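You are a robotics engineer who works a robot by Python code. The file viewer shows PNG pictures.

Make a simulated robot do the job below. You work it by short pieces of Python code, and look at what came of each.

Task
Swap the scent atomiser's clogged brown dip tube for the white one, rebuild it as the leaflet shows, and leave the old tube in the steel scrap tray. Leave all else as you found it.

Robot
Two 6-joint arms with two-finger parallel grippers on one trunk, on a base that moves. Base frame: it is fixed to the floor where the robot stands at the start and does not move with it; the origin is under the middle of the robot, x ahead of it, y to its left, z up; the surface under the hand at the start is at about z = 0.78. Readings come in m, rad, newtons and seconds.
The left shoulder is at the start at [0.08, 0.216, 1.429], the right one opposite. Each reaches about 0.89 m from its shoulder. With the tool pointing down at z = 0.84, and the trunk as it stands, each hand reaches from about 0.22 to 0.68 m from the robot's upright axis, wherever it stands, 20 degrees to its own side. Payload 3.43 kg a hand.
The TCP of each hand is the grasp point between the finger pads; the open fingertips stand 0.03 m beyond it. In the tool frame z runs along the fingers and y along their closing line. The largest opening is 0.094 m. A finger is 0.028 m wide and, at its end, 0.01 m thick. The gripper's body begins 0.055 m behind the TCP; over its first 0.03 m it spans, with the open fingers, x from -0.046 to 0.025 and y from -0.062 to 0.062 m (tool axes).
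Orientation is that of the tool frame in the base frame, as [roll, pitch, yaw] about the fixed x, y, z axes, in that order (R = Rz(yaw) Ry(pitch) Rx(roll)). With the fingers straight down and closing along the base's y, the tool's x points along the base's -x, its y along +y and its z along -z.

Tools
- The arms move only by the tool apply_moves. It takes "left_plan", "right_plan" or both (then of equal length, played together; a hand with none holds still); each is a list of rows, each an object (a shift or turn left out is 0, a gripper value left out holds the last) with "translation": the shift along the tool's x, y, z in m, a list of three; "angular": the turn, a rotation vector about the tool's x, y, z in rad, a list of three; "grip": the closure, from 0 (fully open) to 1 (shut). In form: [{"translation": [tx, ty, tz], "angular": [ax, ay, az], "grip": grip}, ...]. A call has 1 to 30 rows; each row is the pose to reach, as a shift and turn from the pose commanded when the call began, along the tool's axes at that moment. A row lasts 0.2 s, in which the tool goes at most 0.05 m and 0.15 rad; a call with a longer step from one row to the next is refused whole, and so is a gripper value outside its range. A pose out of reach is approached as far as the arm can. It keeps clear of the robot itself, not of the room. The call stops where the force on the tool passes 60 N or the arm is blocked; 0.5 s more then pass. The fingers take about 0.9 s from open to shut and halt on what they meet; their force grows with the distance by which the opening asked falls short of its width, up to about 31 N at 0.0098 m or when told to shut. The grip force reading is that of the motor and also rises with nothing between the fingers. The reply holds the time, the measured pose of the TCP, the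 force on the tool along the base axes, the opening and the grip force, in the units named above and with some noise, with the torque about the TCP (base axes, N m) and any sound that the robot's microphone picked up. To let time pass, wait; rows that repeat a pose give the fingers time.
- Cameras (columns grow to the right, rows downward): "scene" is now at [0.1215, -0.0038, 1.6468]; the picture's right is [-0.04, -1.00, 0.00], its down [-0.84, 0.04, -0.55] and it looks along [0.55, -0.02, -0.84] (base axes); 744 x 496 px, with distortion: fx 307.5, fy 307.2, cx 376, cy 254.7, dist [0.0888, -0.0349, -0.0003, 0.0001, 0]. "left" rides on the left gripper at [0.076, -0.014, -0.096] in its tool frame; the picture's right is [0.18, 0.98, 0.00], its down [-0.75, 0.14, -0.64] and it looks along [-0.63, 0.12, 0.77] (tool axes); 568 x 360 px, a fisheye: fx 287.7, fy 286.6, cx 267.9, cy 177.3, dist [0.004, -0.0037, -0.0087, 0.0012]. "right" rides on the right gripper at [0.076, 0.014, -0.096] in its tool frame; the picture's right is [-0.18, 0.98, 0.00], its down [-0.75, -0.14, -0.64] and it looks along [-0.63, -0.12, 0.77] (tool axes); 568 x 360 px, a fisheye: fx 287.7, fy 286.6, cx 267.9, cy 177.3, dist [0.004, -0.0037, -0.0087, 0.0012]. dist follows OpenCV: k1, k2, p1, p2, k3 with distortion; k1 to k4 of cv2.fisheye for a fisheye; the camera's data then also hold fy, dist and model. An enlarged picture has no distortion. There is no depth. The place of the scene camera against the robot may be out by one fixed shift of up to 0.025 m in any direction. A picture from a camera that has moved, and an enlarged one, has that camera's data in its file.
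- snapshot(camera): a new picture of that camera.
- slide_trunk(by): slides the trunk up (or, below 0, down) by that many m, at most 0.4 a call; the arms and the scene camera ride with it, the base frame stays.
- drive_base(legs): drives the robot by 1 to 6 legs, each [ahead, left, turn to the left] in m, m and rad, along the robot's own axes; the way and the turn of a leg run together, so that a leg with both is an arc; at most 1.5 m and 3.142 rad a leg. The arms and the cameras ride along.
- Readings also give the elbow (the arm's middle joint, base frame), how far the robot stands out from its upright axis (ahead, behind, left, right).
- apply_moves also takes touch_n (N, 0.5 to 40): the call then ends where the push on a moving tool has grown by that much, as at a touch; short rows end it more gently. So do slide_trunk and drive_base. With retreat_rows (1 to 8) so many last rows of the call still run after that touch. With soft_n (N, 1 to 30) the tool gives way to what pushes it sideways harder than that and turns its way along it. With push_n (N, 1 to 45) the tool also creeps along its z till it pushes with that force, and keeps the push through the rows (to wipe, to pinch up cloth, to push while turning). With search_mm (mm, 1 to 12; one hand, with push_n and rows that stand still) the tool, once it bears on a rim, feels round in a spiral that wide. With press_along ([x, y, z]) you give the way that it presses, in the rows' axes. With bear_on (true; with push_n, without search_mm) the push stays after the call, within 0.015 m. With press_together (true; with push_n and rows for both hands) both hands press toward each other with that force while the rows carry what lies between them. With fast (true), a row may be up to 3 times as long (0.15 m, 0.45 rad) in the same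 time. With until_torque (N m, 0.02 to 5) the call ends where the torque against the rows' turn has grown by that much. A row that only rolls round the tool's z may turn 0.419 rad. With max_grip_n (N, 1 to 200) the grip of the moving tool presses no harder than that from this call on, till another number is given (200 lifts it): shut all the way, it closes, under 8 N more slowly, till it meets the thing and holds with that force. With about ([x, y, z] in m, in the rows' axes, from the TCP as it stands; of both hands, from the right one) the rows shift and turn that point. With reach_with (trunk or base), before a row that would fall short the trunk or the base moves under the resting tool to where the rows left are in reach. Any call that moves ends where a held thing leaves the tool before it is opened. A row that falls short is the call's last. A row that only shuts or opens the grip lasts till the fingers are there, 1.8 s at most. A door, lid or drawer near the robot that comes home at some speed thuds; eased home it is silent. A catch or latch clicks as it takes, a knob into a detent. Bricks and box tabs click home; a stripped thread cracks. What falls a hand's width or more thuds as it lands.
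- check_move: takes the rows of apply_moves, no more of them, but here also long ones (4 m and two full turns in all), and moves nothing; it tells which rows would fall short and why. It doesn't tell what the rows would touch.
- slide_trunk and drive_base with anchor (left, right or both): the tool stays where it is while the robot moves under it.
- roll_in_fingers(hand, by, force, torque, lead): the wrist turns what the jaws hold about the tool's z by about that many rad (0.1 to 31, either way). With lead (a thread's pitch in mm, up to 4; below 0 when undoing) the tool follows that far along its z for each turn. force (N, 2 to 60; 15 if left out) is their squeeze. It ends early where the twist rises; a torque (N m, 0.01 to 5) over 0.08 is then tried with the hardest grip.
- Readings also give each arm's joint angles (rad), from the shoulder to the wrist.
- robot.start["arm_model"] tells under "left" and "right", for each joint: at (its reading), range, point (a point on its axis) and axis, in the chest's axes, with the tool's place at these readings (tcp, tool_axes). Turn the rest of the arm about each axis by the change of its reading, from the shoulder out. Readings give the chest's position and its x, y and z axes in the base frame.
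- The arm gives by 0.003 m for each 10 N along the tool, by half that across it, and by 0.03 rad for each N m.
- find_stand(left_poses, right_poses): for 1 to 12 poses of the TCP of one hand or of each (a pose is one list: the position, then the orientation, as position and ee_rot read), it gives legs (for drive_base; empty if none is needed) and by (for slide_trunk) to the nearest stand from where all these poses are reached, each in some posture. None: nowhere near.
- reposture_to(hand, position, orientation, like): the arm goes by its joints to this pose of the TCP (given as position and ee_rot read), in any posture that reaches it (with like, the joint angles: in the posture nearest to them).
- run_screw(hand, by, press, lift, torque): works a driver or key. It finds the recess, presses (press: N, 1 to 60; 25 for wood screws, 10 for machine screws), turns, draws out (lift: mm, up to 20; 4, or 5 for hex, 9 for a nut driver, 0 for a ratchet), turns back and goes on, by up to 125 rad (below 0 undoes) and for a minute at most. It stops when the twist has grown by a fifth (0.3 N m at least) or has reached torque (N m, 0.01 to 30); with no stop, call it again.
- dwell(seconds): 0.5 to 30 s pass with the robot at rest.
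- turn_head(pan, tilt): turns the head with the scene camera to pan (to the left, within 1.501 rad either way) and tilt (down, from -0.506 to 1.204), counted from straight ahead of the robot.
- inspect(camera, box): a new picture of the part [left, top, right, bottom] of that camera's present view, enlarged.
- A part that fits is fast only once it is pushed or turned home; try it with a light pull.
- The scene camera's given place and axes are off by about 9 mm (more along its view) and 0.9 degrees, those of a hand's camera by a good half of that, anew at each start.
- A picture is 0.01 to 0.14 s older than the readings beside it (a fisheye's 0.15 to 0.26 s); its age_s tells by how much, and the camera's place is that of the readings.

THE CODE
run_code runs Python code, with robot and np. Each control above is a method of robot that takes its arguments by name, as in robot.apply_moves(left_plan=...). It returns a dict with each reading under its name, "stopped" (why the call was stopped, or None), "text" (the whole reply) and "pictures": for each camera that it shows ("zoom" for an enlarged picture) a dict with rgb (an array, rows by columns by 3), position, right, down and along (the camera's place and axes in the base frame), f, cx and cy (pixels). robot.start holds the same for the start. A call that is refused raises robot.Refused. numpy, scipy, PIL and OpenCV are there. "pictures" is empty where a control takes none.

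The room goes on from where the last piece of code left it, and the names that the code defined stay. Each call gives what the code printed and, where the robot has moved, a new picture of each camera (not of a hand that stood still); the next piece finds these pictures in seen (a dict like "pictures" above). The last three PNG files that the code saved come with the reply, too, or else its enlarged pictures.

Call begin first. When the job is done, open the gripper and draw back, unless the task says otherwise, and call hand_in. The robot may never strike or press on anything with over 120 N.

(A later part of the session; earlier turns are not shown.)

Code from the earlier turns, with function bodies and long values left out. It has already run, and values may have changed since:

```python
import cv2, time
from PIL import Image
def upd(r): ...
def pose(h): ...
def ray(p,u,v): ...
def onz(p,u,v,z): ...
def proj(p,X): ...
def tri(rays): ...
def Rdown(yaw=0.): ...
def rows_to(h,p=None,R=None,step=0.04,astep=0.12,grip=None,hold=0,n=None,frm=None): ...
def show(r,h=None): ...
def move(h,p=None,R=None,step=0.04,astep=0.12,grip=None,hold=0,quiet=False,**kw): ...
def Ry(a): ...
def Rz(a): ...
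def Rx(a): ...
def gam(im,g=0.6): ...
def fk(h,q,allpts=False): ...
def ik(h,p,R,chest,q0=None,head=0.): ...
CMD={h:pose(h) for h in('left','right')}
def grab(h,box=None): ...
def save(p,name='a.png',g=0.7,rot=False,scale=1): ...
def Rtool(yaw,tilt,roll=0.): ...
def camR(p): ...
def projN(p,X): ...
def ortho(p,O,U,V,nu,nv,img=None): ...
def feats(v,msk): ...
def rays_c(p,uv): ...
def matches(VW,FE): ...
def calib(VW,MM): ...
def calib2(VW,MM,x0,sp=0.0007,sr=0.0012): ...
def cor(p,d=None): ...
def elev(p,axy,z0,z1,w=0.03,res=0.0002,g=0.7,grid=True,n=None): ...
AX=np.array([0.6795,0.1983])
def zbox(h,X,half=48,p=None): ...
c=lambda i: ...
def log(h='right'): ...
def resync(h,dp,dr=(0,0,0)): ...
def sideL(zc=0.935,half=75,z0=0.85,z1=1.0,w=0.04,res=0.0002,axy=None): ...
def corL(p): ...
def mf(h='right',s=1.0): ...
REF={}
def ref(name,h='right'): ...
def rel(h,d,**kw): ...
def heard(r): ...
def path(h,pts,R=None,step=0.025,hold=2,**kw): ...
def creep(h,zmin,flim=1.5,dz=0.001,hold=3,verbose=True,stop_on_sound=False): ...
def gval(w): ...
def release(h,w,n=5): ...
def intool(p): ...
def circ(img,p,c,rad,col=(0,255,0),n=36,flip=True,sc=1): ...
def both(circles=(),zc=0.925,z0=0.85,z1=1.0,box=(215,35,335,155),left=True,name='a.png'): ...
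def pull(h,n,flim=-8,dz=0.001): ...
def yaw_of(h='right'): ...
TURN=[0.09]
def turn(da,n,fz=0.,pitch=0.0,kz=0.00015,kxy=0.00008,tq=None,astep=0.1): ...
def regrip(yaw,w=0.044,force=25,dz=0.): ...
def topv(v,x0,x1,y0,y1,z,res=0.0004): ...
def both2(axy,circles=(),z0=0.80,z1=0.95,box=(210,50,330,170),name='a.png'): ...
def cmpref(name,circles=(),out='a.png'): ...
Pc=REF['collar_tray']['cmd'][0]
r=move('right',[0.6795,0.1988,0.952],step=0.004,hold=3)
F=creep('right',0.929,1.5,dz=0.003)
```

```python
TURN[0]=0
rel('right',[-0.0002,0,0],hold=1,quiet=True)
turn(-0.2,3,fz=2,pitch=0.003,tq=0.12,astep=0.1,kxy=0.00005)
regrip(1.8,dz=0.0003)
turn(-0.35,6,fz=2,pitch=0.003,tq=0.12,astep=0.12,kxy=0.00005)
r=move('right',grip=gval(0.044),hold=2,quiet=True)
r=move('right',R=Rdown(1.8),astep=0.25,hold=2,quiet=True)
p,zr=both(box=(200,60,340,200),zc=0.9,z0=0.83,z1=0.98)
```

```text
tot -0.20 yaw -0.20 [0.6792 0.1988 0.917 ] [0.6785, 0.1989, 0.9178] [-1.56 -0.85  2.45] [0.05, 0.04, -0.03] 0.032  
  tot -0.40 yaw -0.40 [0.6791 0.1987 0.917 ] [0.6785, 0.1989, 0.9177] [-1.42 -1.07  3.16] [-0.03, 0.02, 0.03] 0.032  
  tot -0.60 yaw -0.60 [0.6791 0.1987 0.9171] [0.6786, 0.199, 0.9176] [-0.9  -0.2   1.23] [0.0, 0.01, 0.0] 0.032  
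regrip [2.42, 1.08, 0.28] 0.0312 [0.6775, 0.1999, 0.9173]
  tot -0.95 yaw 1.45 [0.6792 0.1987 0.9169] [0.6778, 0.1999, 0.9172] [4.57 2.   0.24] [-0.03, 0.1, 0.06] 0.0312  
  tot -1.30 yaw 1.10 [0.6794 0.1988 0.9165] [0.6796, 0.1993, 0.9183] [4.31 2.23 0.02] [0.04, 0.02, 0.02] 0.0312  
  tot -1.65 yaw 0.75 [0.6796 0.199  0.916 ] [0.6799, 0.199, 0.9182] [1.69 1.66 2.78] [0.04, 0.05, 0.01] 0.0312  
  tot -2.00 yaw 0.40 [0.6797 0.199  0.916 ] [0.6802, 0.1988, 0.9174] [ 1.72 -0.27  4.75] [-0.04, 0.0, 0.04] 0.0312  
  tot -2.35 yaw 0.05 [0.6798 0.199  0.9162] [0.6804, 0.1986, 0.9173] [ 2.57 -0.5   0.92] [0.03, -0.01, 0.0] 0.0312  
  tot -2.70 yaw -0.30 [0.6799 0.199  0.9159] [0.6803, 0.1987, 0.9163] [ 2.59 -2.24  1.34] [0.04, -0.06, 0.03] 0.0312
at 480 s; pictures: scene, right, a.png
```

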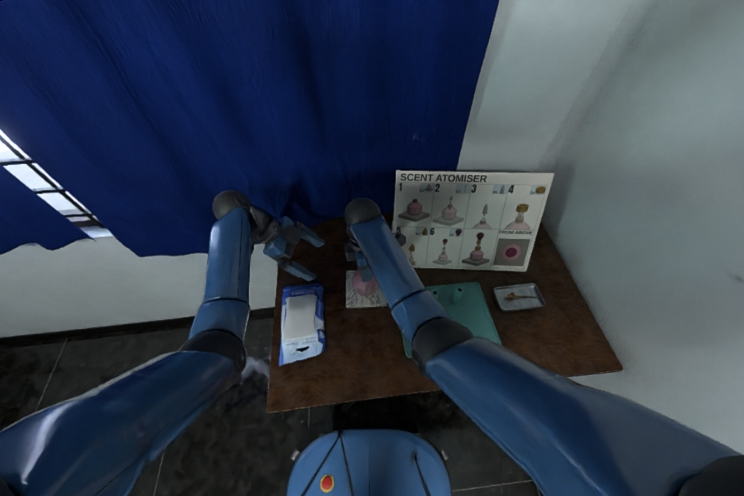

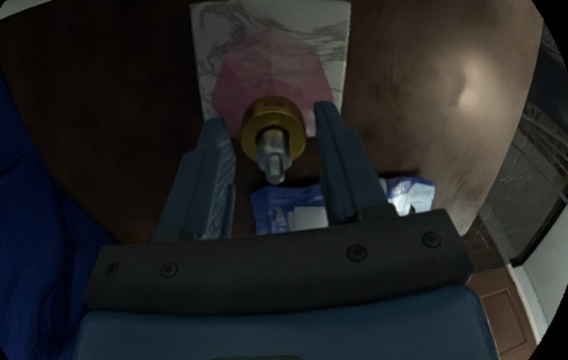

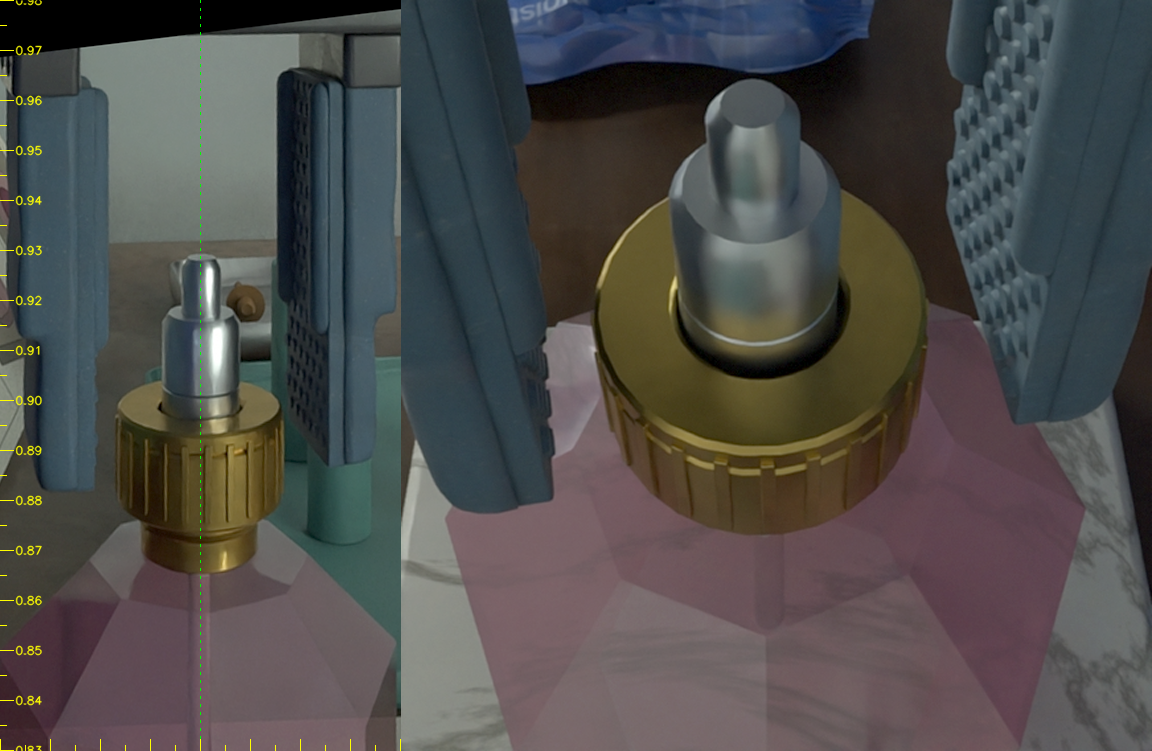

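```python
for k in range(4):
    regrip(1.8,dz=0.0002)
    r=turn(-0.35,6,fz=1.5,pitch=0.003,tq=0.11,astep=0.12,kxy=0.00005)
    if r is not None: break
if r is None:
    r=move('right',grip=gval(0.044),hold=2,quiet=True)
    r=move('right',R=Rdown(1.8),astep=0.25,hold=2,quiet=True)
p,zr=both(box=(200,60,340,200),zc=0.9,z0=0.83,z1=0.98)
```

```text
regrip [-0.4, -0.01, 0.71] 0.0324 [0.679, 0.199, 0.9177]
  tot -3.05 yaw 1.45 [0.6799 0.199  0.9158] [0.6792, 0.199, 0.9176] [ 1.68 -0.21  0.63] [0.01, -0.06, 0.0] 0.0324  
  tot -3.40 yaw 1.10 [0.68   0.199  0.9155] [0.6795, 0.1989, 0.9174] [-0.05  0.23  0.97] [0.03, 0.04, 0.0] 0.0324  
  tot -3.75 yaw 0.75 [0.68   0.199  0.9153] [0.68, 0.1985, 0.9169] [-1.23 -0.47  0.75] [0.03, 0.0, -0.03] 0.0324  
  tot -4.10 yaw 0.40 [0.6799 0.199  0.915 ] [0.6801, 0.1983, 0.9167] [ 2.25 -1.93  1.27] [0.05, -0.01, 0.01] 0.0324  
  tot -4.45 yaw 0.05 [0.68   0.1989 0.9148] [0.6801, 0.198, 0.9166] [ 2.64 -0.27  1.48] [0.05, 0.01, -0.01] 0.0324  
  tot -4.80 yaw -0.30 [0.6802 0.1989 0.9146] [0.6796, 0.1982, 0.9169] [ 1.97 -2.61  1.31] [0.02, -0.05, -0.03] 0.0324  
regrip [1.36, -0.08, -0.16] 0.032 [0.6796, 0.1979, 0.9158]
  tot -5.15 yaw 1.45 [0.6802 0.1989 0.9144] [0.6796, 0.198, 0.9156] [-0.81 -2.13  1.09] [-0.05, -0.04, 0.0] 0.032  
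  tot -5.50 yaw 1.10 [0.6802 0.1988 0.9142] [0.6789, 0.1996, 0.9158] [-1.14 -0.56  2.81] [-0.01, 0.01, 0.02] 0.032  
  tot -5.85 yaw 0.75 [0.6801 0.1987 0.9142] [0.6788, 0.1996, 0.9157] [-2.48 -1.14  1.17] [0.11, 0.16, 0.0] 0.032  
  tot -6.20 yaw 0.40 [0.68   0.1987 0.914 ] [0.6788, 0.1996, 0.9155] [-2.89  0.98  0.87] [0.04, 0.11, 0.06] 0.032  
  tot -6.55 yaw 0.05 [0.6799 0.1987 0.9137] [0.6788, 0.1996, 0.9154] [-1.25 -0.85  2.69] [-0.02, 0.01, 0.02] 0.0318  
  tot -6.90 yaw -0.30 [0.6798 0.1987 0.9137] [0.6788, 0.1996, 0.9153] [-1.31 -1.1   2.88] [0.01, 0.04, 0.02] 0.0318  
regrip [-0.67, -0.13, 0.61] 0.0313 [0.6788, 0.1993, 0.9134]
  tot -7.25 yaw 1.45 [0.6798 0.1987 0.9136] [0.6789, 0.1993, 0.9133] [-0.47 -0.05  0.66] [-0.03, 0.0, 0.02] 0.031  
  tot -7.60 yaw 1.10 [0.6798 0.1987 0.9134] [0.679, 0.1993, 0.9131] [-0.71 -0.56  0.77] [-0.04, 0.01, -0.03] 0.031  
  tot -7.95 yaw 0.75 [0.6797 0.1986 0.9131] [0.6791, 0.1992, 0.913] [ 1.88 -0.17  0.52] [0.0, 0.04, -0.02] 0.031  
  tot -8.30 yaw 0.40 [0.6798 0.1986 0.9128] [0.6792, 0.1991, 0.9129] [ 0.37 -0.76  3.53] [-0.03, -0.04, 0.02] 0.031  
  tot -8.65 yaw 0.05 [0.6798 0.1986 0.9129] [0.6794, 0.1989, 0.9143] [-2.58 -0.24  0.8 ] [-0.03, 0.02, -0.01] 0.031  
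  tot -9.00 yaw -0.30 [0.6797 0.1986 0.9126] [0.6795, 0.1988, 0.9142] [-1.34 -0.16 -0.2 ] [0.06, 0.05, 0.0] 0.031  
regrip [1.35, -0.25, 0.78] 0.0322 [0.6792, 0.1981, 0.9131]
  tot -9.35 yaw 1.45 [0.6798 0.1986 0.9126] [0.6793, 0.1981, 0.913] [-0.09 -0.67  0.75] [0.0, 0.0, -0.07] 0.0322  
  tot -9.70 yaw 1.10 [0.6798 0.1985 0.9123] [0.6794, 0.1981, 0.9129] [-1.35 -0.29  0.07] [0.0, -0.02, -0.03] 0.0322  
  tot -10.05 yaw 0.75 [0.6797 0.1985 0.9119] [0.6795, 0.1981, 0.9127] [ 1.15 -2.37  0.52] [0.02, -0.01, 0.01] 0.0322  
  tot -10.40 yaw 0.40 [0.6798 0.1984 0.9116] [0.6796, 0.198, 0.9126] [ 2.25 -0.97  0.06] [-0.01, 0.0, 0.01] 0.0322  
  tot -10.75 yaw 0.05 [0.6799 0.1984 0.9112] [0.6797, 0.1994, 0.9114] [-0.41 -1.05  0.73] [-0.01, -0.02, -0.05] 0.0322  
  tot -11.10 yaw -0.30 [0.6799 0.1983 0.9109] [0.6797, 0.1993, 0.9113] [-0.82 -1.09 -0.25] [0.02, -0.01, -0.04] 0.0322
at 535 s; pictures: scene, right, a.png
```

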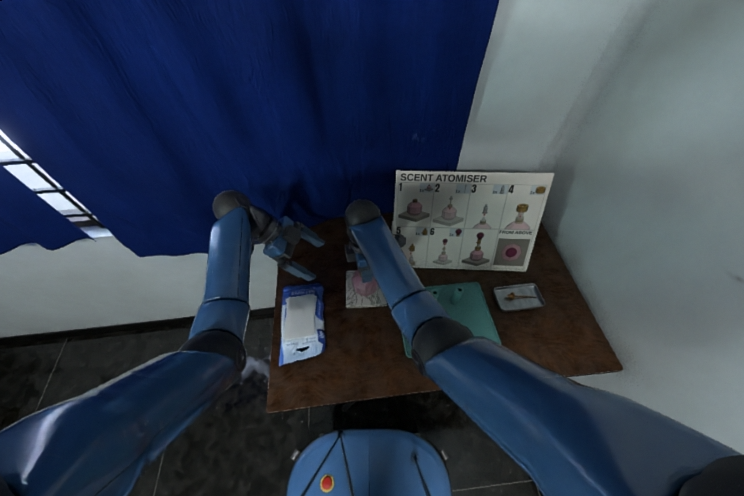

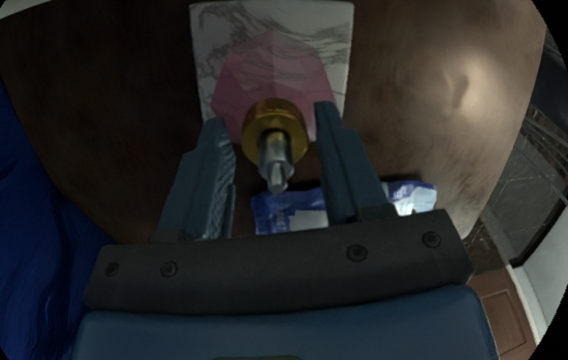

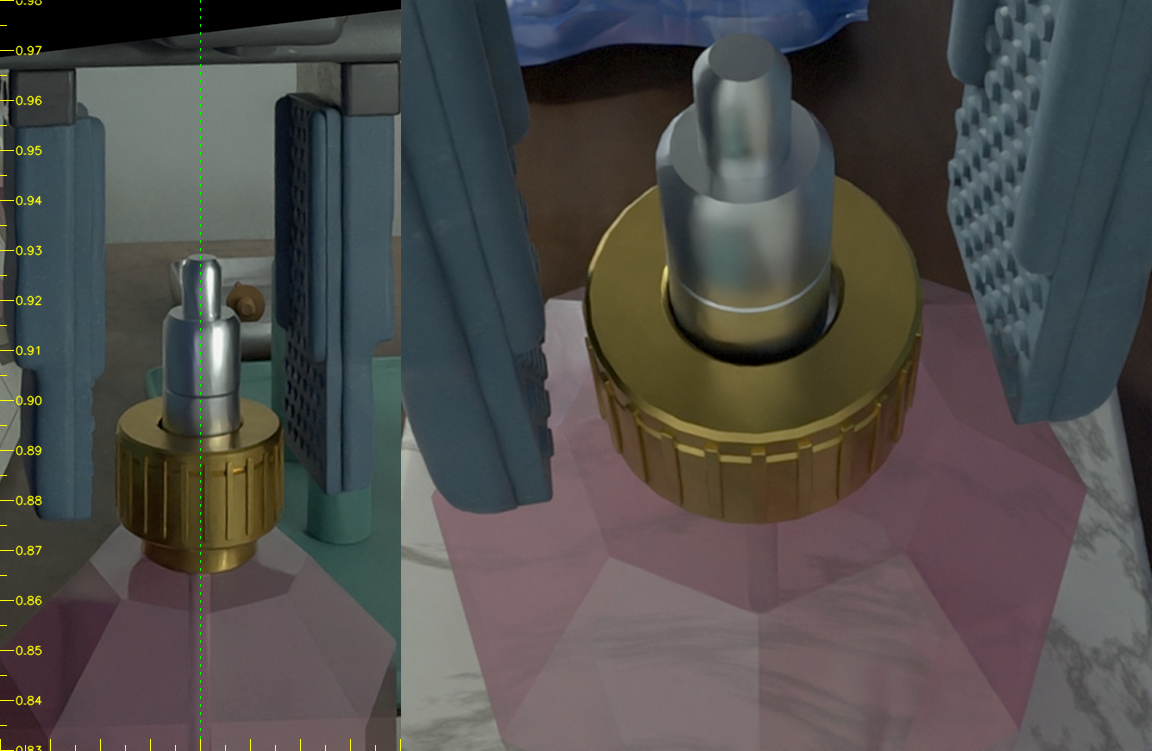

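```python
rel('right',[-0.0005,0,0.0002],hold=1,quiet=True)
regrip(1.8,dz=0.0,force=28)
B0=corL(zbox('left',[*AX,0.82],70))
r=turn(-0.25,4,fz=1,pitch=0.003,tq=0.10,astep=0.12,kxy=0.00005)
if r is None: r=turn(-0.09,13,fz=1,pitch=0.003,tq=0.10,astep=0.05,kxy=0.00003,kz=0.00008)
B1=corL(zbox('left',[*AX,0.82],70))
Image.fromarray(np.hstack([elev(B,AX,0.75,0.90,w=0.08)[0] for B in (B0,B1)])).save('a.png')
```

```text
regrip [-0.5, -0.23, 0.64] 0.0316 [0.6804, 0.1989, 0.9118]
  tot -11.35 yaw 1.55 [0.6793 0.1983 0.9109] [0.6804, 0.1988, 0.9117] [-1.26 -0.26  2.81] [-0.04, 0.03, 0.03] 0.0316  
  tot -11.60 yaw 1.30 [0.6793 0.1983 0.9111] [0.6804, 0.1988, 0.9116] [-0.66 -0.31  0.75] [0.01, 0.0, 0.0] 0.0316  
  tot -11.85 yaw 1.05 [0.6792 0.1983 0.9109] [0.6804, 0.1988, 0.9115] [-0.83 -0.73  2.7 ] [-0.05, 0.03, 0.05] 0.0316  
  tot -12.10 yaw 0.80 [0.6792 0.1982 0.9111] [0.6805, 0.1988, 0.9114] [-1.04 -0.96  2.83] [-0.02, 0.04, 0.01] 0.0316  
  tot -12.19 yaw 0.71 [0.6792 0.1982 0.9112] [0.6805, 0.1988, 0.9114] [-0.4   0.19  1.04] [0.01, 0.01, 0.03] 0.0316  
  tot -12.28 yaw 0.62 [0.6791 0.1982 0.9111] [0.6805, 0.1988, 0.9113] [-0.52 -0.03  0.75] [0.03, -0.01, 0.03] 0.0316  
  tot -12.37 yaw 0.53 [0.6791 0.1982 0.9111] [0.6805, 0.1988, 0.9113] [-0.83 -0.18  0.96] [0.0, -0.02, 0.04] 0.0316  
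  tot -12.46 yaw 0.44 [0.6791 0.1982 0.911 ] [0.6805, 0.1988, 0.9113] [-0.31 -0.19  1.06] [-0.02, 0.0, 0.02] 0.0316  
  tot -12.55 yaw 0.35 [0.6791 0.1982 0.911 ] [0.6805, 0.1988, 0.9112] [-0.67 -0.5   1.13] [-0.03, 0.01, 0.05] 0.0316  
  tot -12.64 yaw 0.26 [0.6791 0.1982 0.911 ] [0.6805, 0.1988, 0.9112] [0.1  2.36 0.85] [-0.01, -0.01, 0.06] 0.0316  
  tot -12.73 yaw 0.17 [0.6791 0.1982 0.9109] [0.6804, 0.1988, 0.9112] [2.36 0.48 1.45] [-0.02, -0.04, 0.01] 0.0316  
  tot -12.82 yaw 0.08 [0.6792 0.1983 0.9109] [0.6804, 0.1987, 0.9112] [2.77 0.24 1.57] [0.07, 0.04, 0.09] 0.0316  
  tot -12.91 yaw -0.01 [0.6792 0.1983 0.9109] [0.6804, 0.1987, 0.9112] [3.33 2.46 1.16] [-0.08, 0.0, 0.14] 0.0316
at 554 s; pictures: scene, right, a.png
```

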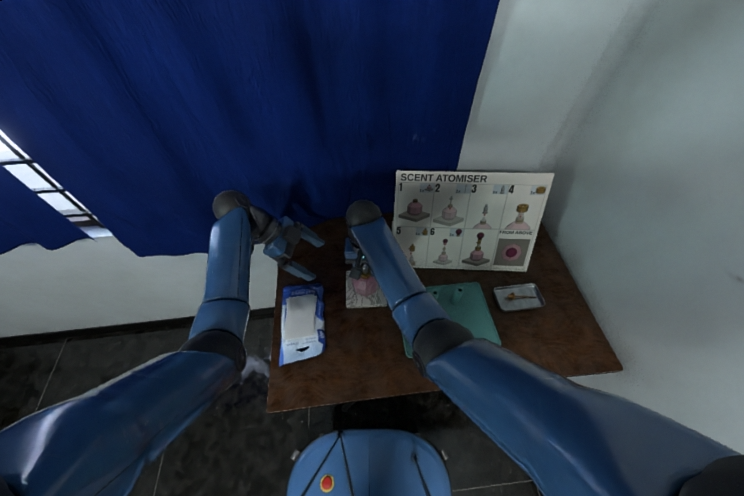

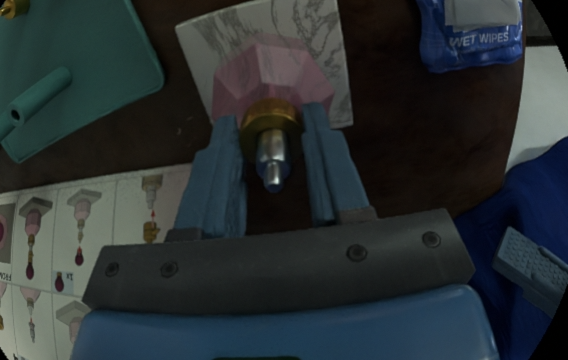

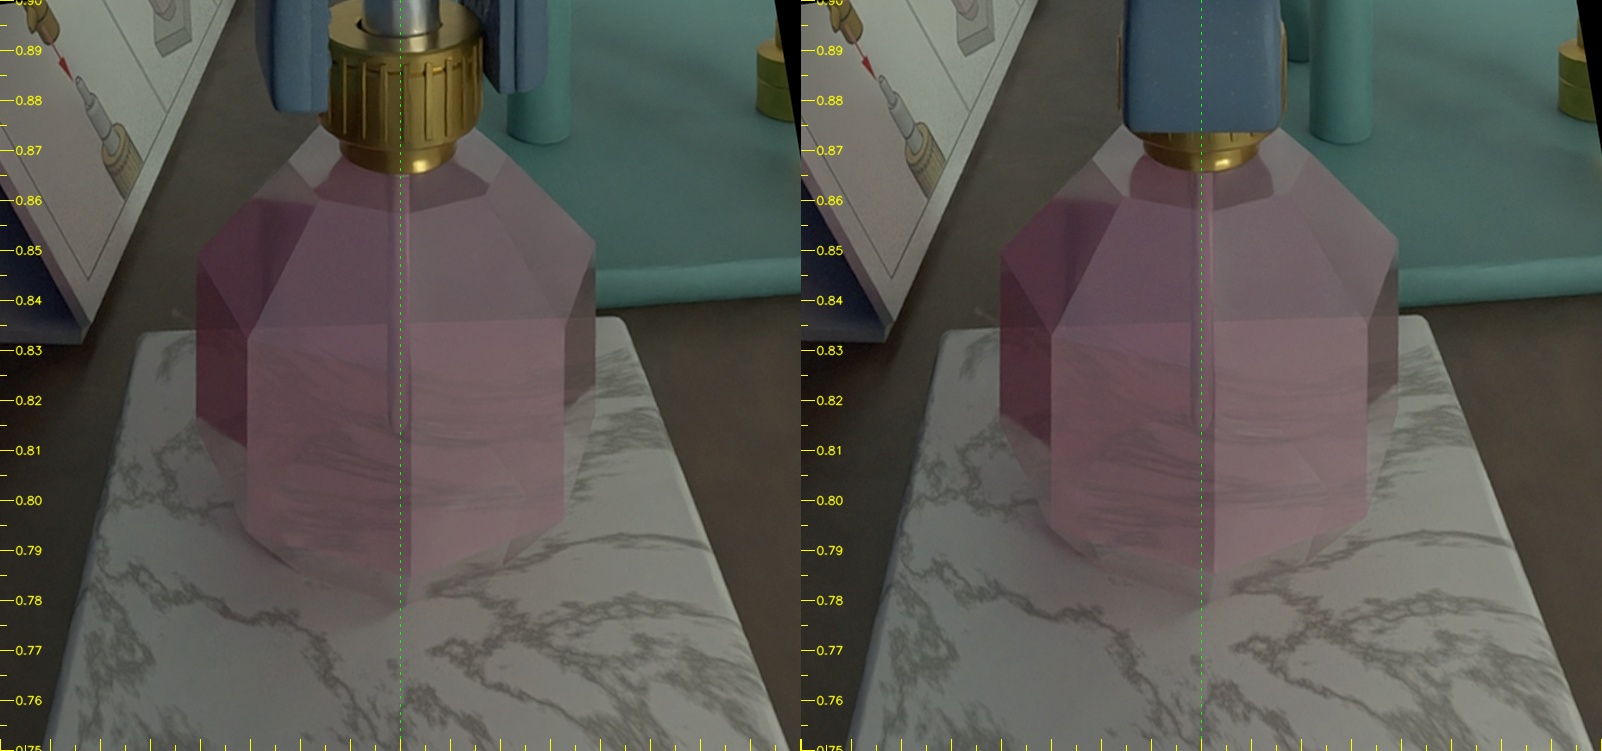

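```python
def mM(n=5):
    M=[]
    for i in range(n):
        r=upd(robot.dwell(seconds=0.5));M.append(r['right_moment']);heard(r)
    print('  M',np.mean(M,0),r['right_mean force'],r['right_ee_rot']);return np.mean(M,0)
m=mM()
for i in range(2):
    if m[2]>0.15: break
    turn(-0.04,1,fz=1,pitch=0.0,astep=0.04,kxy=0.00003,kz=0.0); m=mM()
B1=corL(zbox('left',[*AX,0.82],70))
Image.fromarray(np.hstack([elev(B,AX,0.75,0.90,w=0.08)[0] for B in (B0,B1)])).save('a.png')
```

```text
M [-0.106  0.     0.074] [2.83, 2.99, 0.96] [-3.141, 0.0, 3.129]
  tot -12.95 yaw -0.05 [0.6793 0.1984 0.9109] [0.6803, 0.1988, 0.9111] [2.87 2.82 1.36] [-0.07, 0.01, 0.07] 0.0316  
  M [-0.148 -0.002  0.072] [2.79, 2.79, 0.85] [-3.136, 0.002, 3.089]
  tot -12.99 yaw -0.09 [0.6794 0.1984 0.9109] [0.6803, 0.1988, 0.9111] [0.63 2.68 1.17] [0.03, 0.04, 0.11] 0.0316  
  M [0.022 0.006 0.084] [-0.04, 2.32, 1.1] [-3.14, -0.001, 3.05]
at 563 s; pictures: scene, right, a.png
```

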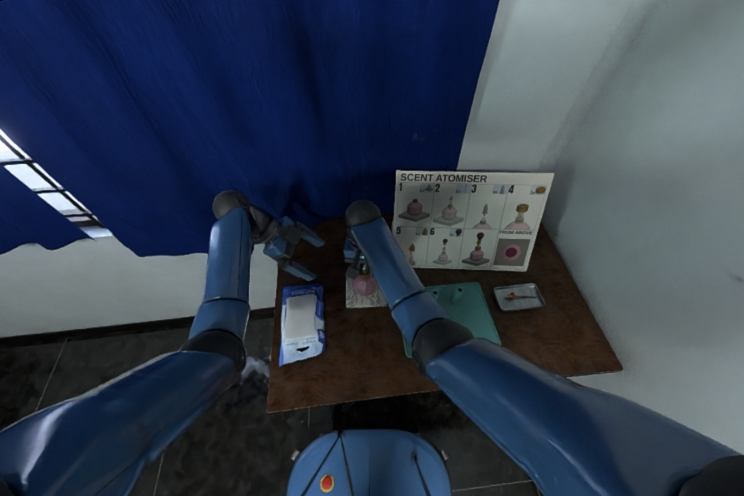

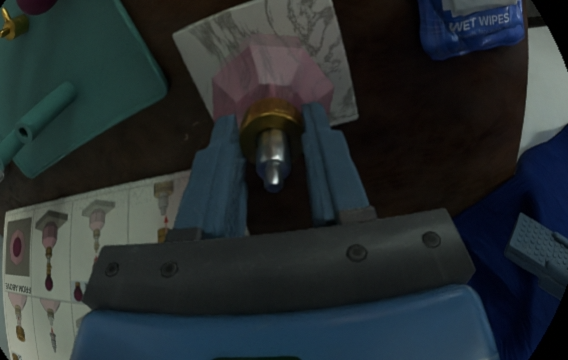

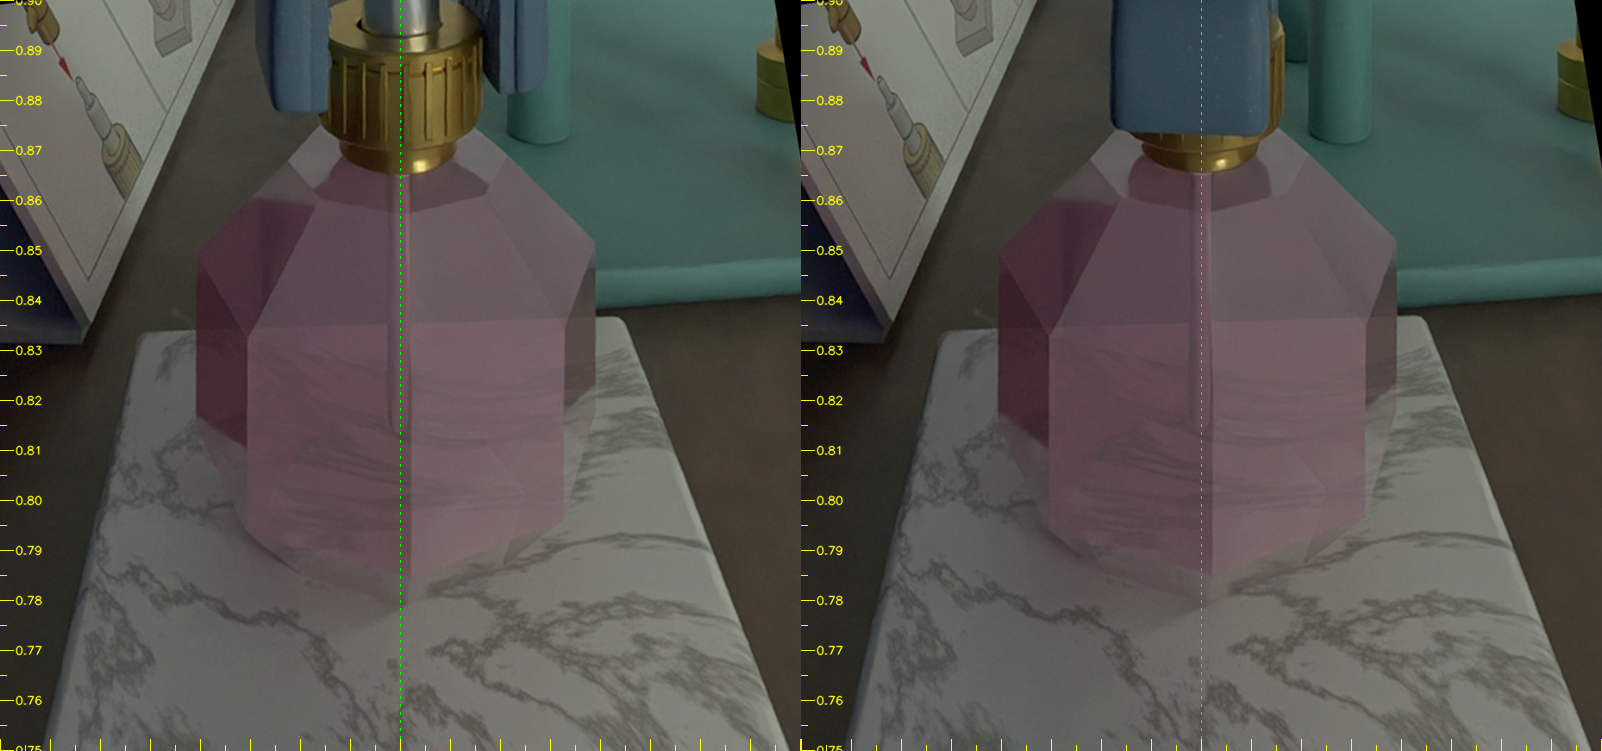

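```python
def edge_shift(B):
    a=cv2.cvtColor(elev(B0,AX,0.75,0.90,w=0.08,grid=False)[0],cv2.COLOR_RGB2GRAY).astype(np.float32)
    b=cv2.cvtColor(elev(B,AX,0.75,0.90,w=0.08,grid=False)[0],cv2.COLOR_RGB2GRAY).astype(np.float32)
    out=[]
    for (y0,y1,x0,x1) in ((620,730,330,560),(290,370,590,660),(20,150,40,200)):
        res=cv2.matchTemplate(b[max(0,y0-15):y1+15,max(0,x0-35):x1+35],a[y0:y1,x0:x1],cv2.TM_CCOEFF_NORMED)
        _,_,_,l=cv2.minMaxLoc(res);out.append((l[0]-35,l[1]-15))
    return out
g0=grab('right',[225,85,315,175])
for i in range(7):
    turn(-0.04,1,fz=1,pitch=0.0,astep=0.04,kxy=0.00004,kz=0.0); m=mM(4)
    B1=corL(zbox('left',[*AX,0.82],70));s=edge_shift(B1);print('  shift',s)
    if m[2]>0.15 or abs(s[0][0]-s[2][0])>6: break
g1=grab('right',[225,85,315,175])
Image.fromarray(np.hstack([gam(g['rgb'])[::-1,::-1] for g in (g0,g1)])).save('a.png')
```

```text
tot -13.03 yaw -0.13 [0.6794 0.1985 0.9109] [0.6803, 0.1988, 0.9111] [-0.43  0.61  1.46] [-0.01, 0.0, 0.1] 0.0316  
  M [-0.0125 -0.005   0.075 ] [-0.31, -0.26, 1.16] [-3.138, 0.0, 3.009]
  shift [(0, 0), (0, 0), (0, 0)]
  tot -13.07 yaw -0.17 [0.6794 0.1985 0.9109] [0.6803, 0.1988, 0.9111] [-0.94 -0.18  0.96] [0.0, 0.02, 0.14] 0.0316  
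  M [-0.005   0.01    0.0975] [-0.94, 0.17, 0.74] [-3.137, 0.0, 2.973]
  shift [(0, 0), (0, 0), (0, 0)]
  tot -13.11 yaw -0.21 [0.6794 0.1985 0.9109] [0.6803, 0.1988, 0.9111] [-0.86 -0.07  1.01] [0.05, 0.01, 0.18] 0.0316  
  M [0.01   0.0075 0.1025] [-0.71, -0.28, 0.78] [-3.14, -0.001, 2.935]
  shift [(0, 0), (0, 0), (0, 0)]
  tot -13.15 yaw -0.25 [0.6793 0.1985 0.9109] [0.6803, 0.1988, 0.9111] [-0.5  -0.29  0.97] [0.03, 0.01, 0.13] 0.0316  
  M [ 0.0025 -0.02    0.0975] [-0.38, 0.02, 0.61] [-3.138, -0.002, 2.893]
  shift [(0, 0), (0, 0), (0, 0)]
  tot -13.19 yaw -0.29 [0.6793 0.1985 0.9109] [0.6804, 0.1988, 0.9111] [-2.94 -0.22  0.98] [-0.02, 0.05, 0.13] 0.0316  
  M [0.04   0.0275 0.135 ] [-3.08, -0.62, 0.73] [-3.138, -0.004, 2.851]
  shift [(-1, 1), (0, 1), (0, 1)]
  tot -13.23 yaw -0.33 [0.6792 0.1985 0.9109] [0.6804, 0.1988, 0.911] [-1.19 -0.24  0.84] [0.0, 0.04, 0.15] 0.0316  
  M [0.0025 0.0175 0.135 ] [-0.25, -0.36, 0.81] [-3.139, -0.003, 2.812]
  shift [(0, 0), (0, 0), (0, 0)]
  tot -13.27 yaw -0.37 [0.6792 0.1985 0.9109] [0.6805, 0.1988, 0.911] [-0.82 -0.31  0.58] [0.01, 0.0, 0.17] 0.0316  
  M [0.0075 0.01   0.14  ] [-0.59, -0.37, 0.68] [-3.14, -0.003, 2.772]
  shift [(0, 0), (0, 0), (0, 0)]
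at 583 s; pictures: scene, right, a.png
```

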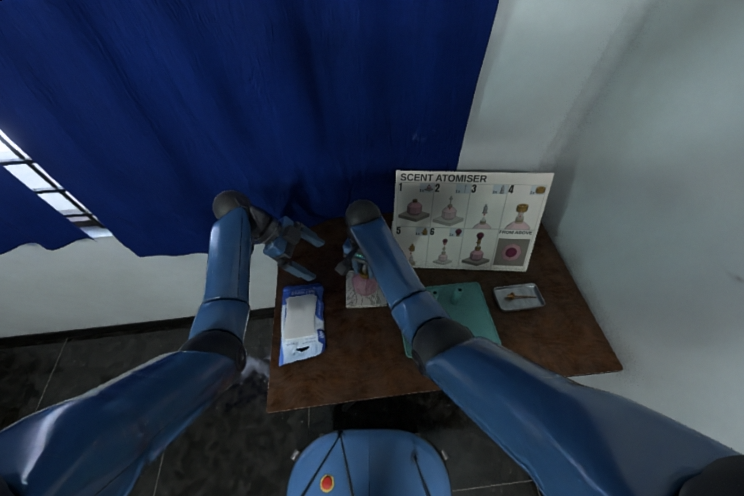

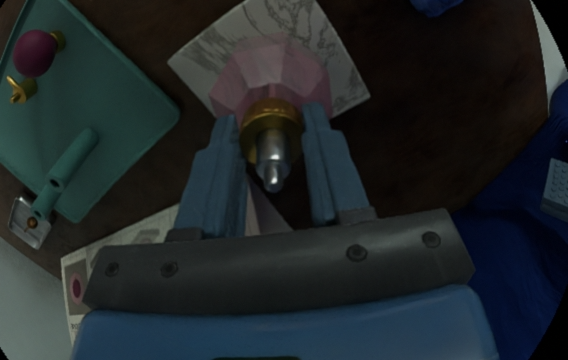

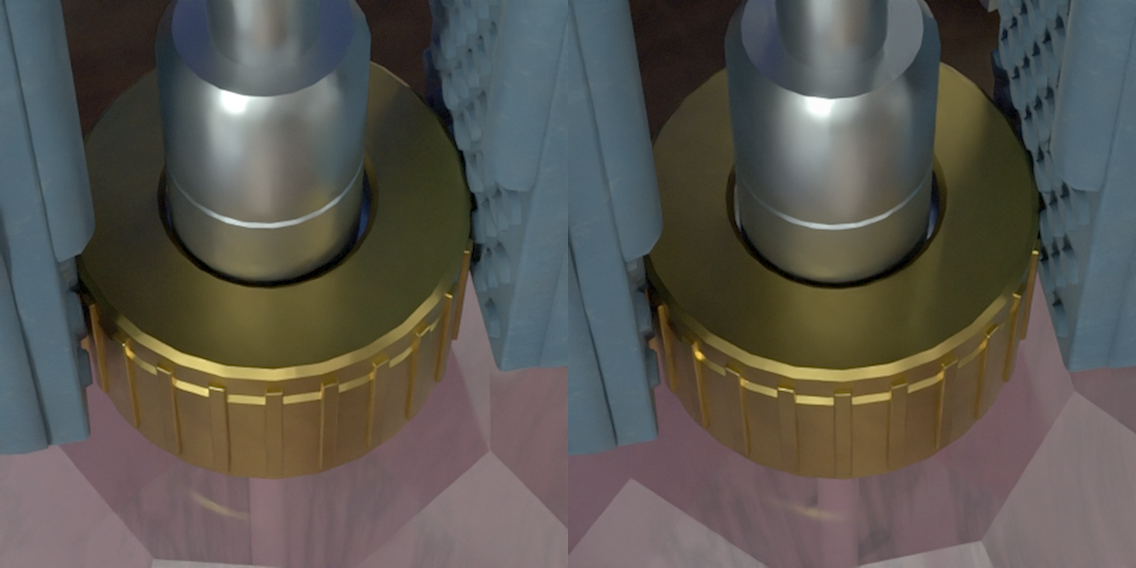

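```python
r=move('right',grip=gval(0.046),hold=3);heard(r)
r=move('right',[*CMD['right'][0][:2],0.975],Rdown(0),step=0.01,hold=2);heard(r)
im,p=sideL(zc=0.92)
Image.fromarray(np.hstack([elev(q,AX,0.86,0.935,w=0.025,res=0.0001)[0] for q in (REF['bulb']['left'],p)])).save('b.png')
Ph=REF['head_tray']['cmd'][0];print(Ph)
r=move('right',grip=gval(0.034),hold=1,quiet=True)
r=path('right',[[0.655,0.12,0.975],[0.57,0.02,0.94],[*Ph[:2],0.90],[*Ph[:2],0.865]],hold=1)
r=move('right',Ph+[0.001,0,0.0],step=0.008,hold=3);log()
cmpref('head_tray',[(0.0155,0.0103)])
```

```text
right p [0.6803 0.1974 0.9105] rpy [-3.14  -0.005  2.772] F [-0.3, -1.1, -0.3] M [0.01, 0.0, -0.01] open 0.046 gf 0.0
right p [0.6807 0.1992 0.9757] rpy [ 3.141 -0.001  3.14 ] F [0.1, 0.0, -0.2] M [-0.02, -0.01, 0.0] open 0.046 gf 0.0
[ 0.54  -0.012  0.823]
right p [ 0.5369 -0.0128  0.8636] rpy [ 3.141 -0.002  3.14 ] F [-0.2, 0.4, 0.7] M [0.04, 0.03, 0.0] open 0.0336 gf 0.2
right p [ 0.5394 -0.0117  0.8226] rpy [ 3.141 -0.001  3.14 ] F [0.3, 0.6, 0.8] M [-0.04, 0.0, 0.03] open 0.0336 gf 0.0
  meas [-1.6  0.3 -0.4] [ 0.6  1.  -1.6] | fk [-1.1  0.7  1.3] [ 0.  -0.1 -1.7] | cam [-1.4  0.3 -0.7] [ 1.3  1.4 -2. ]
at 593 s; pictures: scene, right, b.png, a.png
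```

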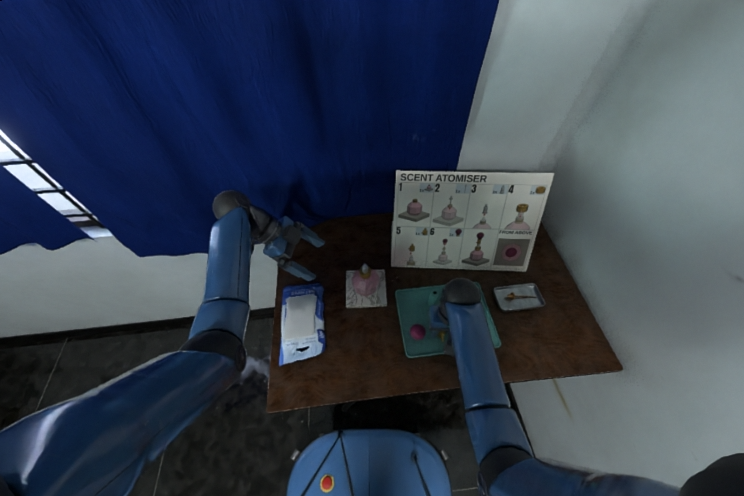

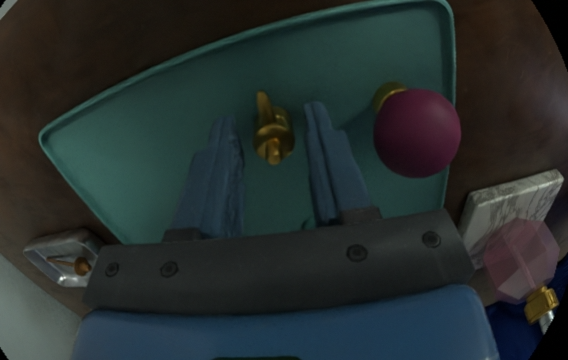

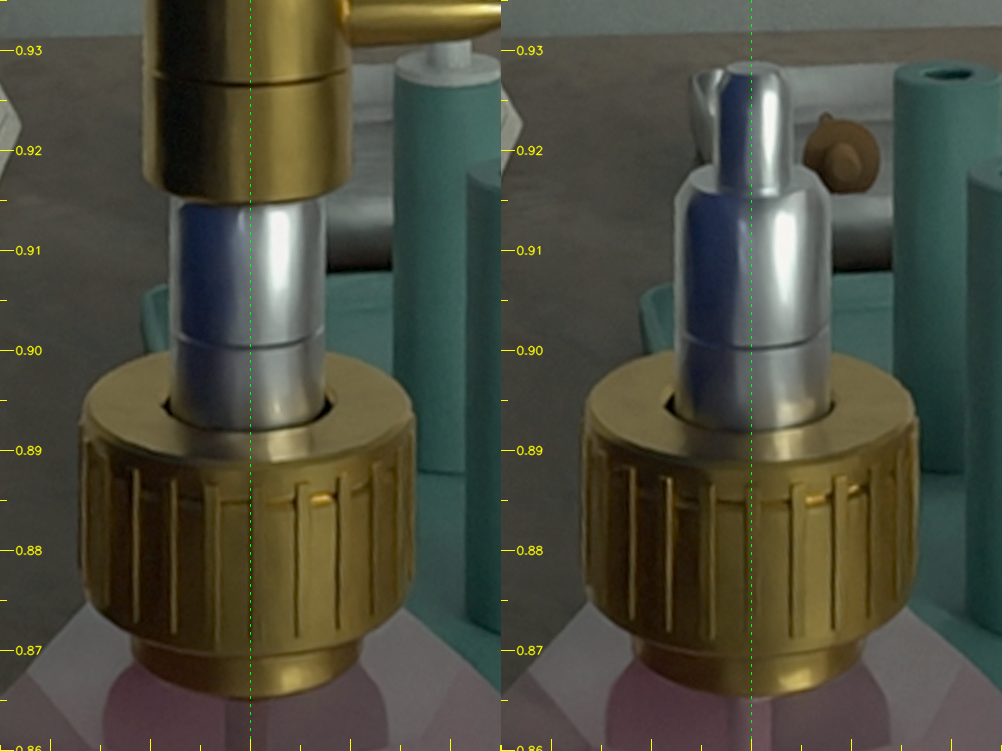

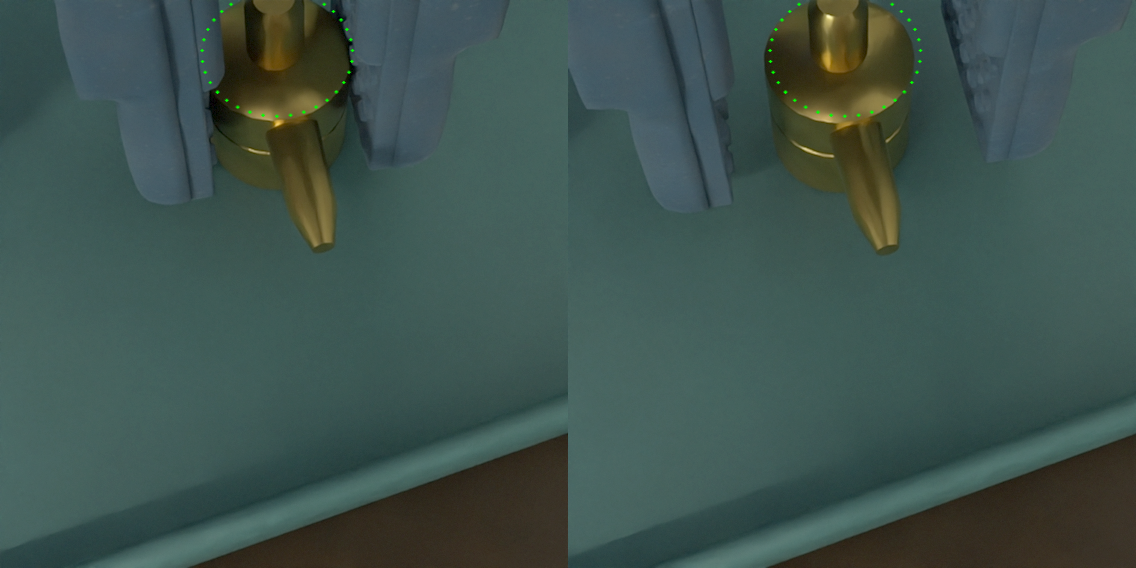

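```python
rel('right',[0,0.0003,0],hold=2,quiet=True)
r=move('right',grip=1.0,hold=6,max_grip_n=26);heard(r)
cmpref('head_tray',[(0.0155,0.0103)],'b.png')
r=rel('right',[0,0,0.02],step=0.005,hold=0,quiet=True)
r=path('right',[[*Ph[:2],0.90],[0.57,0.02,0.945],[0.655,0.12,0.985],[0.6793,0.1988,0.985]],hold=1)
r=move('right',[0.6793,0.1988,0.969],step=0.004,hold=3);log()
p,zr=both(box=(210,45,330,165),zc=0.92,z0=0.88,z1=0.98)
```

```text
right p [ 0.539  -0.0116  0.8234] rpy [ 3.141 -0.002  3.14 ] F [0.6, -1.2, 0.6] M [-0.03, -0.02, -0.01] open 0.0202 gf 24.4
right p [0.6792 0.1984 0.9877] rpy [ 3.14  -0.002  3.138] F [-0.4, -0.8, -0.4] M [0.02, -0.01, -0.03] open 0.0202 gf 24.2
right p [0.6796 0.2004 0.9694] rpy [ 3.141 -0.002  3.14 ] F [0.7, 0.5, -0.7] M [0.02, -0.02, 0.01] open 0.0202 gf 24.2
  meas [0.3 1.6 0.4] [ 0.6  2.  -1.6] | fk [-0.5 -0.2  0.7] [ 0.8  2.6 -1.2] | cam [0.8 0.  0.6] [-1.2  0.9 -2. ]
at 603 s; pictures: scene, right, b.png, a.png
```

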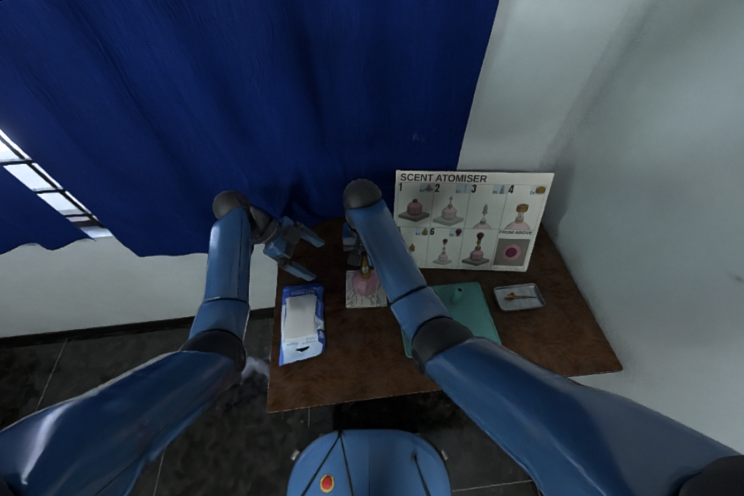

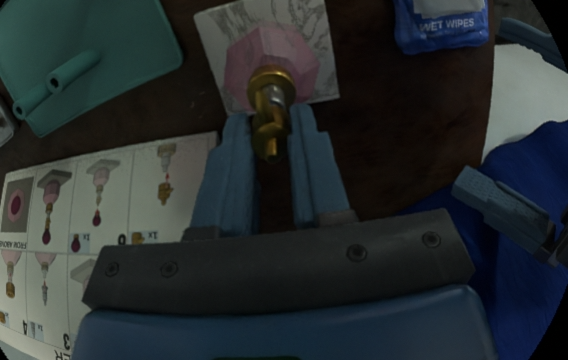

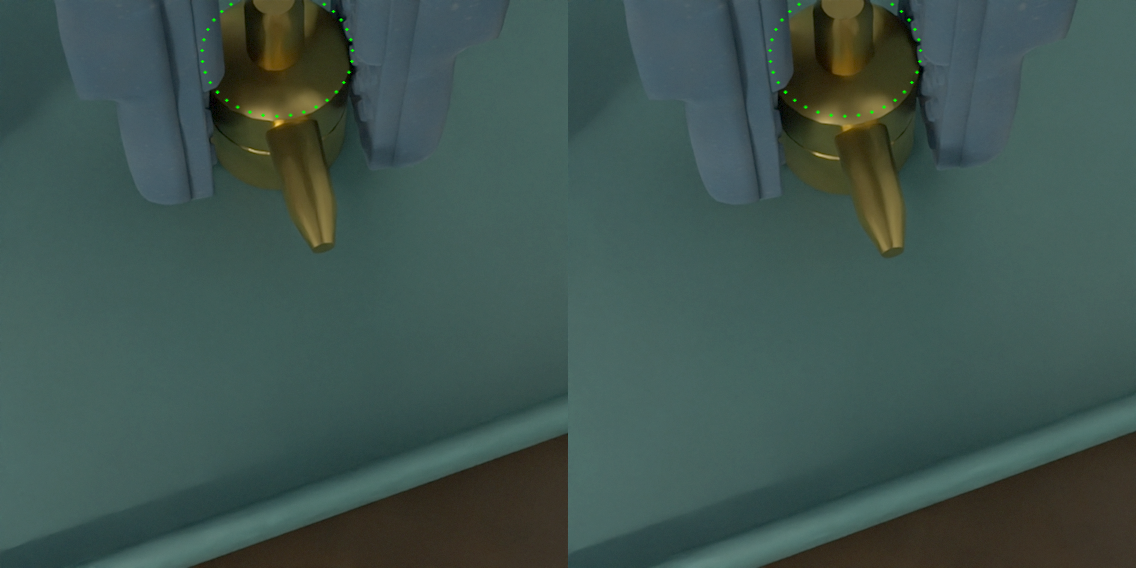

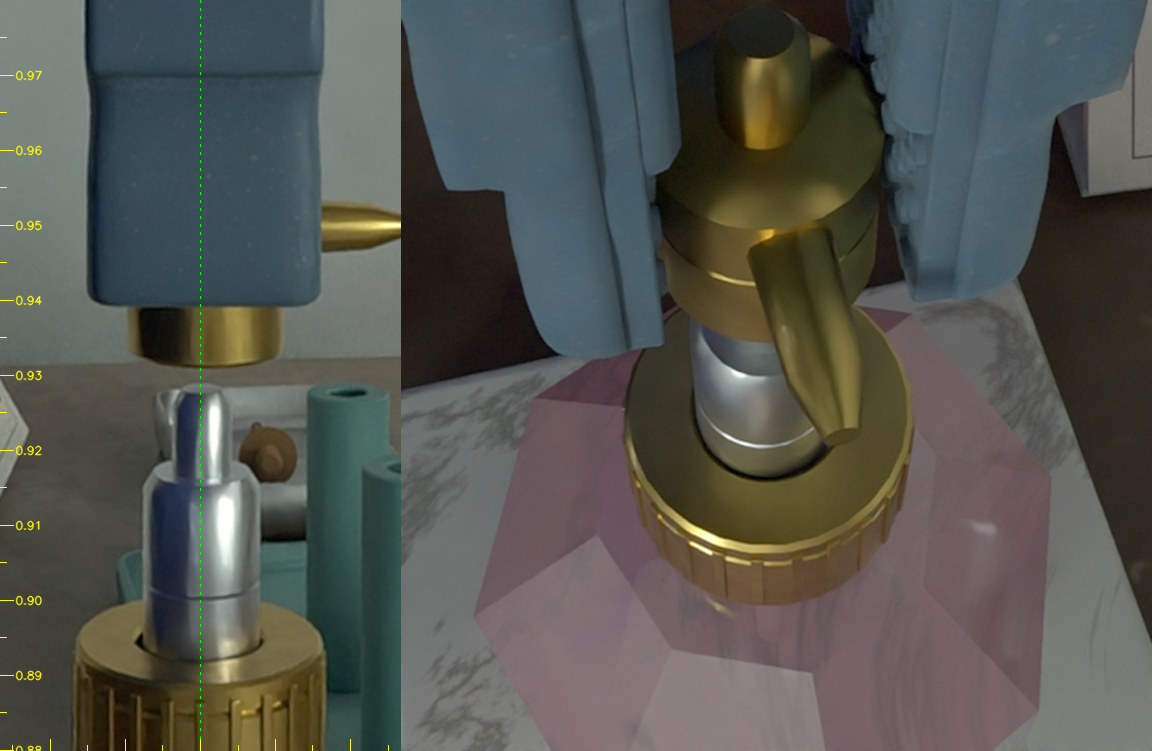

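```python
rel('right',[0.0003,0,-0.002],hold=2,quiet=True)
creep('right',0.947,11,dz=0.001)
p,zr=both(box=(210,45,330,165),zc=0.92,z0=0.88,z1=0.98)
```

```text
z 0.9660 [0.6793, 0.1995, 0.9674] [-0.04  0.13 -0.44] [0.01, 0.01, 0.01] 0.0202  
  z 0.9650 [0.6799, 0.1981, 0.9656] [-0.28 -0.03 -0.13] [0.0, 0.0, -0.04] 0.0202  
  z 0.9640 [0.6812, 0.2002, 0.9646] [-0.28  0.3  -0.11] [0.01, 0.01, 0.01] 0.0202  
  z 0.9630 [0.6811, 0.2001, 0.9642] [-0.48 -0.1   0.23] [0.0, 0.06, -0.03] 0.0202  
  z 0.9620 [0.6802, 0.1995, 0.9625] [-1.13 -1.31  0.79] [-0.05, 0.02, 0.0] 0.0202  
  z 0.9610 [0.6802, 0.1994, 0.9624] [-0.83 -0.91  0.38] [-0.02, 0.05, 0.02] 0.0202  
  z 0.9600 [0.6792, 0.198, 0.9616] [1.34 1.29 1.77] [0.05, -0.1, 0.02] 0.0202  
  z 0.9590 [0.6792, 0.1979, 0.9611] [2.22 2.73 2.62] [0.1, -0.07, -0.01] 0.0202  
  z 0.9580 [0.681, 0.1979, 0.9592] [2.2  0.85 3.12] [0.02, -0.05, 0.0] 0.0202  
  z 0.9570 [0.6796, 0.2, 0.9588] [0.06 0.15 4.08] [0.04, 0.04, -0.04] 0.0202  
  z 0.9560 [0.68, 0.1984, 0.958] [-0.46  1.41  5.89] [0.01, 0.04, 0.0] 0.0202  
  z 0.9550 [0.6798, 0.1984, 0.9577] [1.72 2.08 6.49] [0.09, -0.05, 0.03] 0.0202  
  z 0.9540 [0.6804, 0.1983, 0.9573] [1.36 0.37 7.94] [0.02, -0.07, 0.01] 0.0202  
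  z 0.9530 [0.6793, 0.1986, 0.956] [ 1.76 -0.03  5.72] [0.04, -0.08, -0.04] 0.0202  
  z 0.9520 [0.6792, 0.1993, 0.9559] [0.37 0.02 4.84] [0.01, -0.04, -0.02] 0.0202  ['heard: snap']
  z 0.9510 [0.6791, 0.1993, 0.9558] [-0.31 -0.01  7.4 ] [0.01, 0.01, -0.02] 0.0202  
  z 0.9500 [0.6791, 0.1993, 0.9557] [-0.35 -0.39  9.58] [0.02, -0.02, 0.02] 0.0202  
  z 0.9556 [0.6791, 0.1992, 0.9556] [-0.99 -0.66 11.46] [-0.03, -0.01, 0.01] 0.0202
at 620 s; pictures: scene, right, a.png
```

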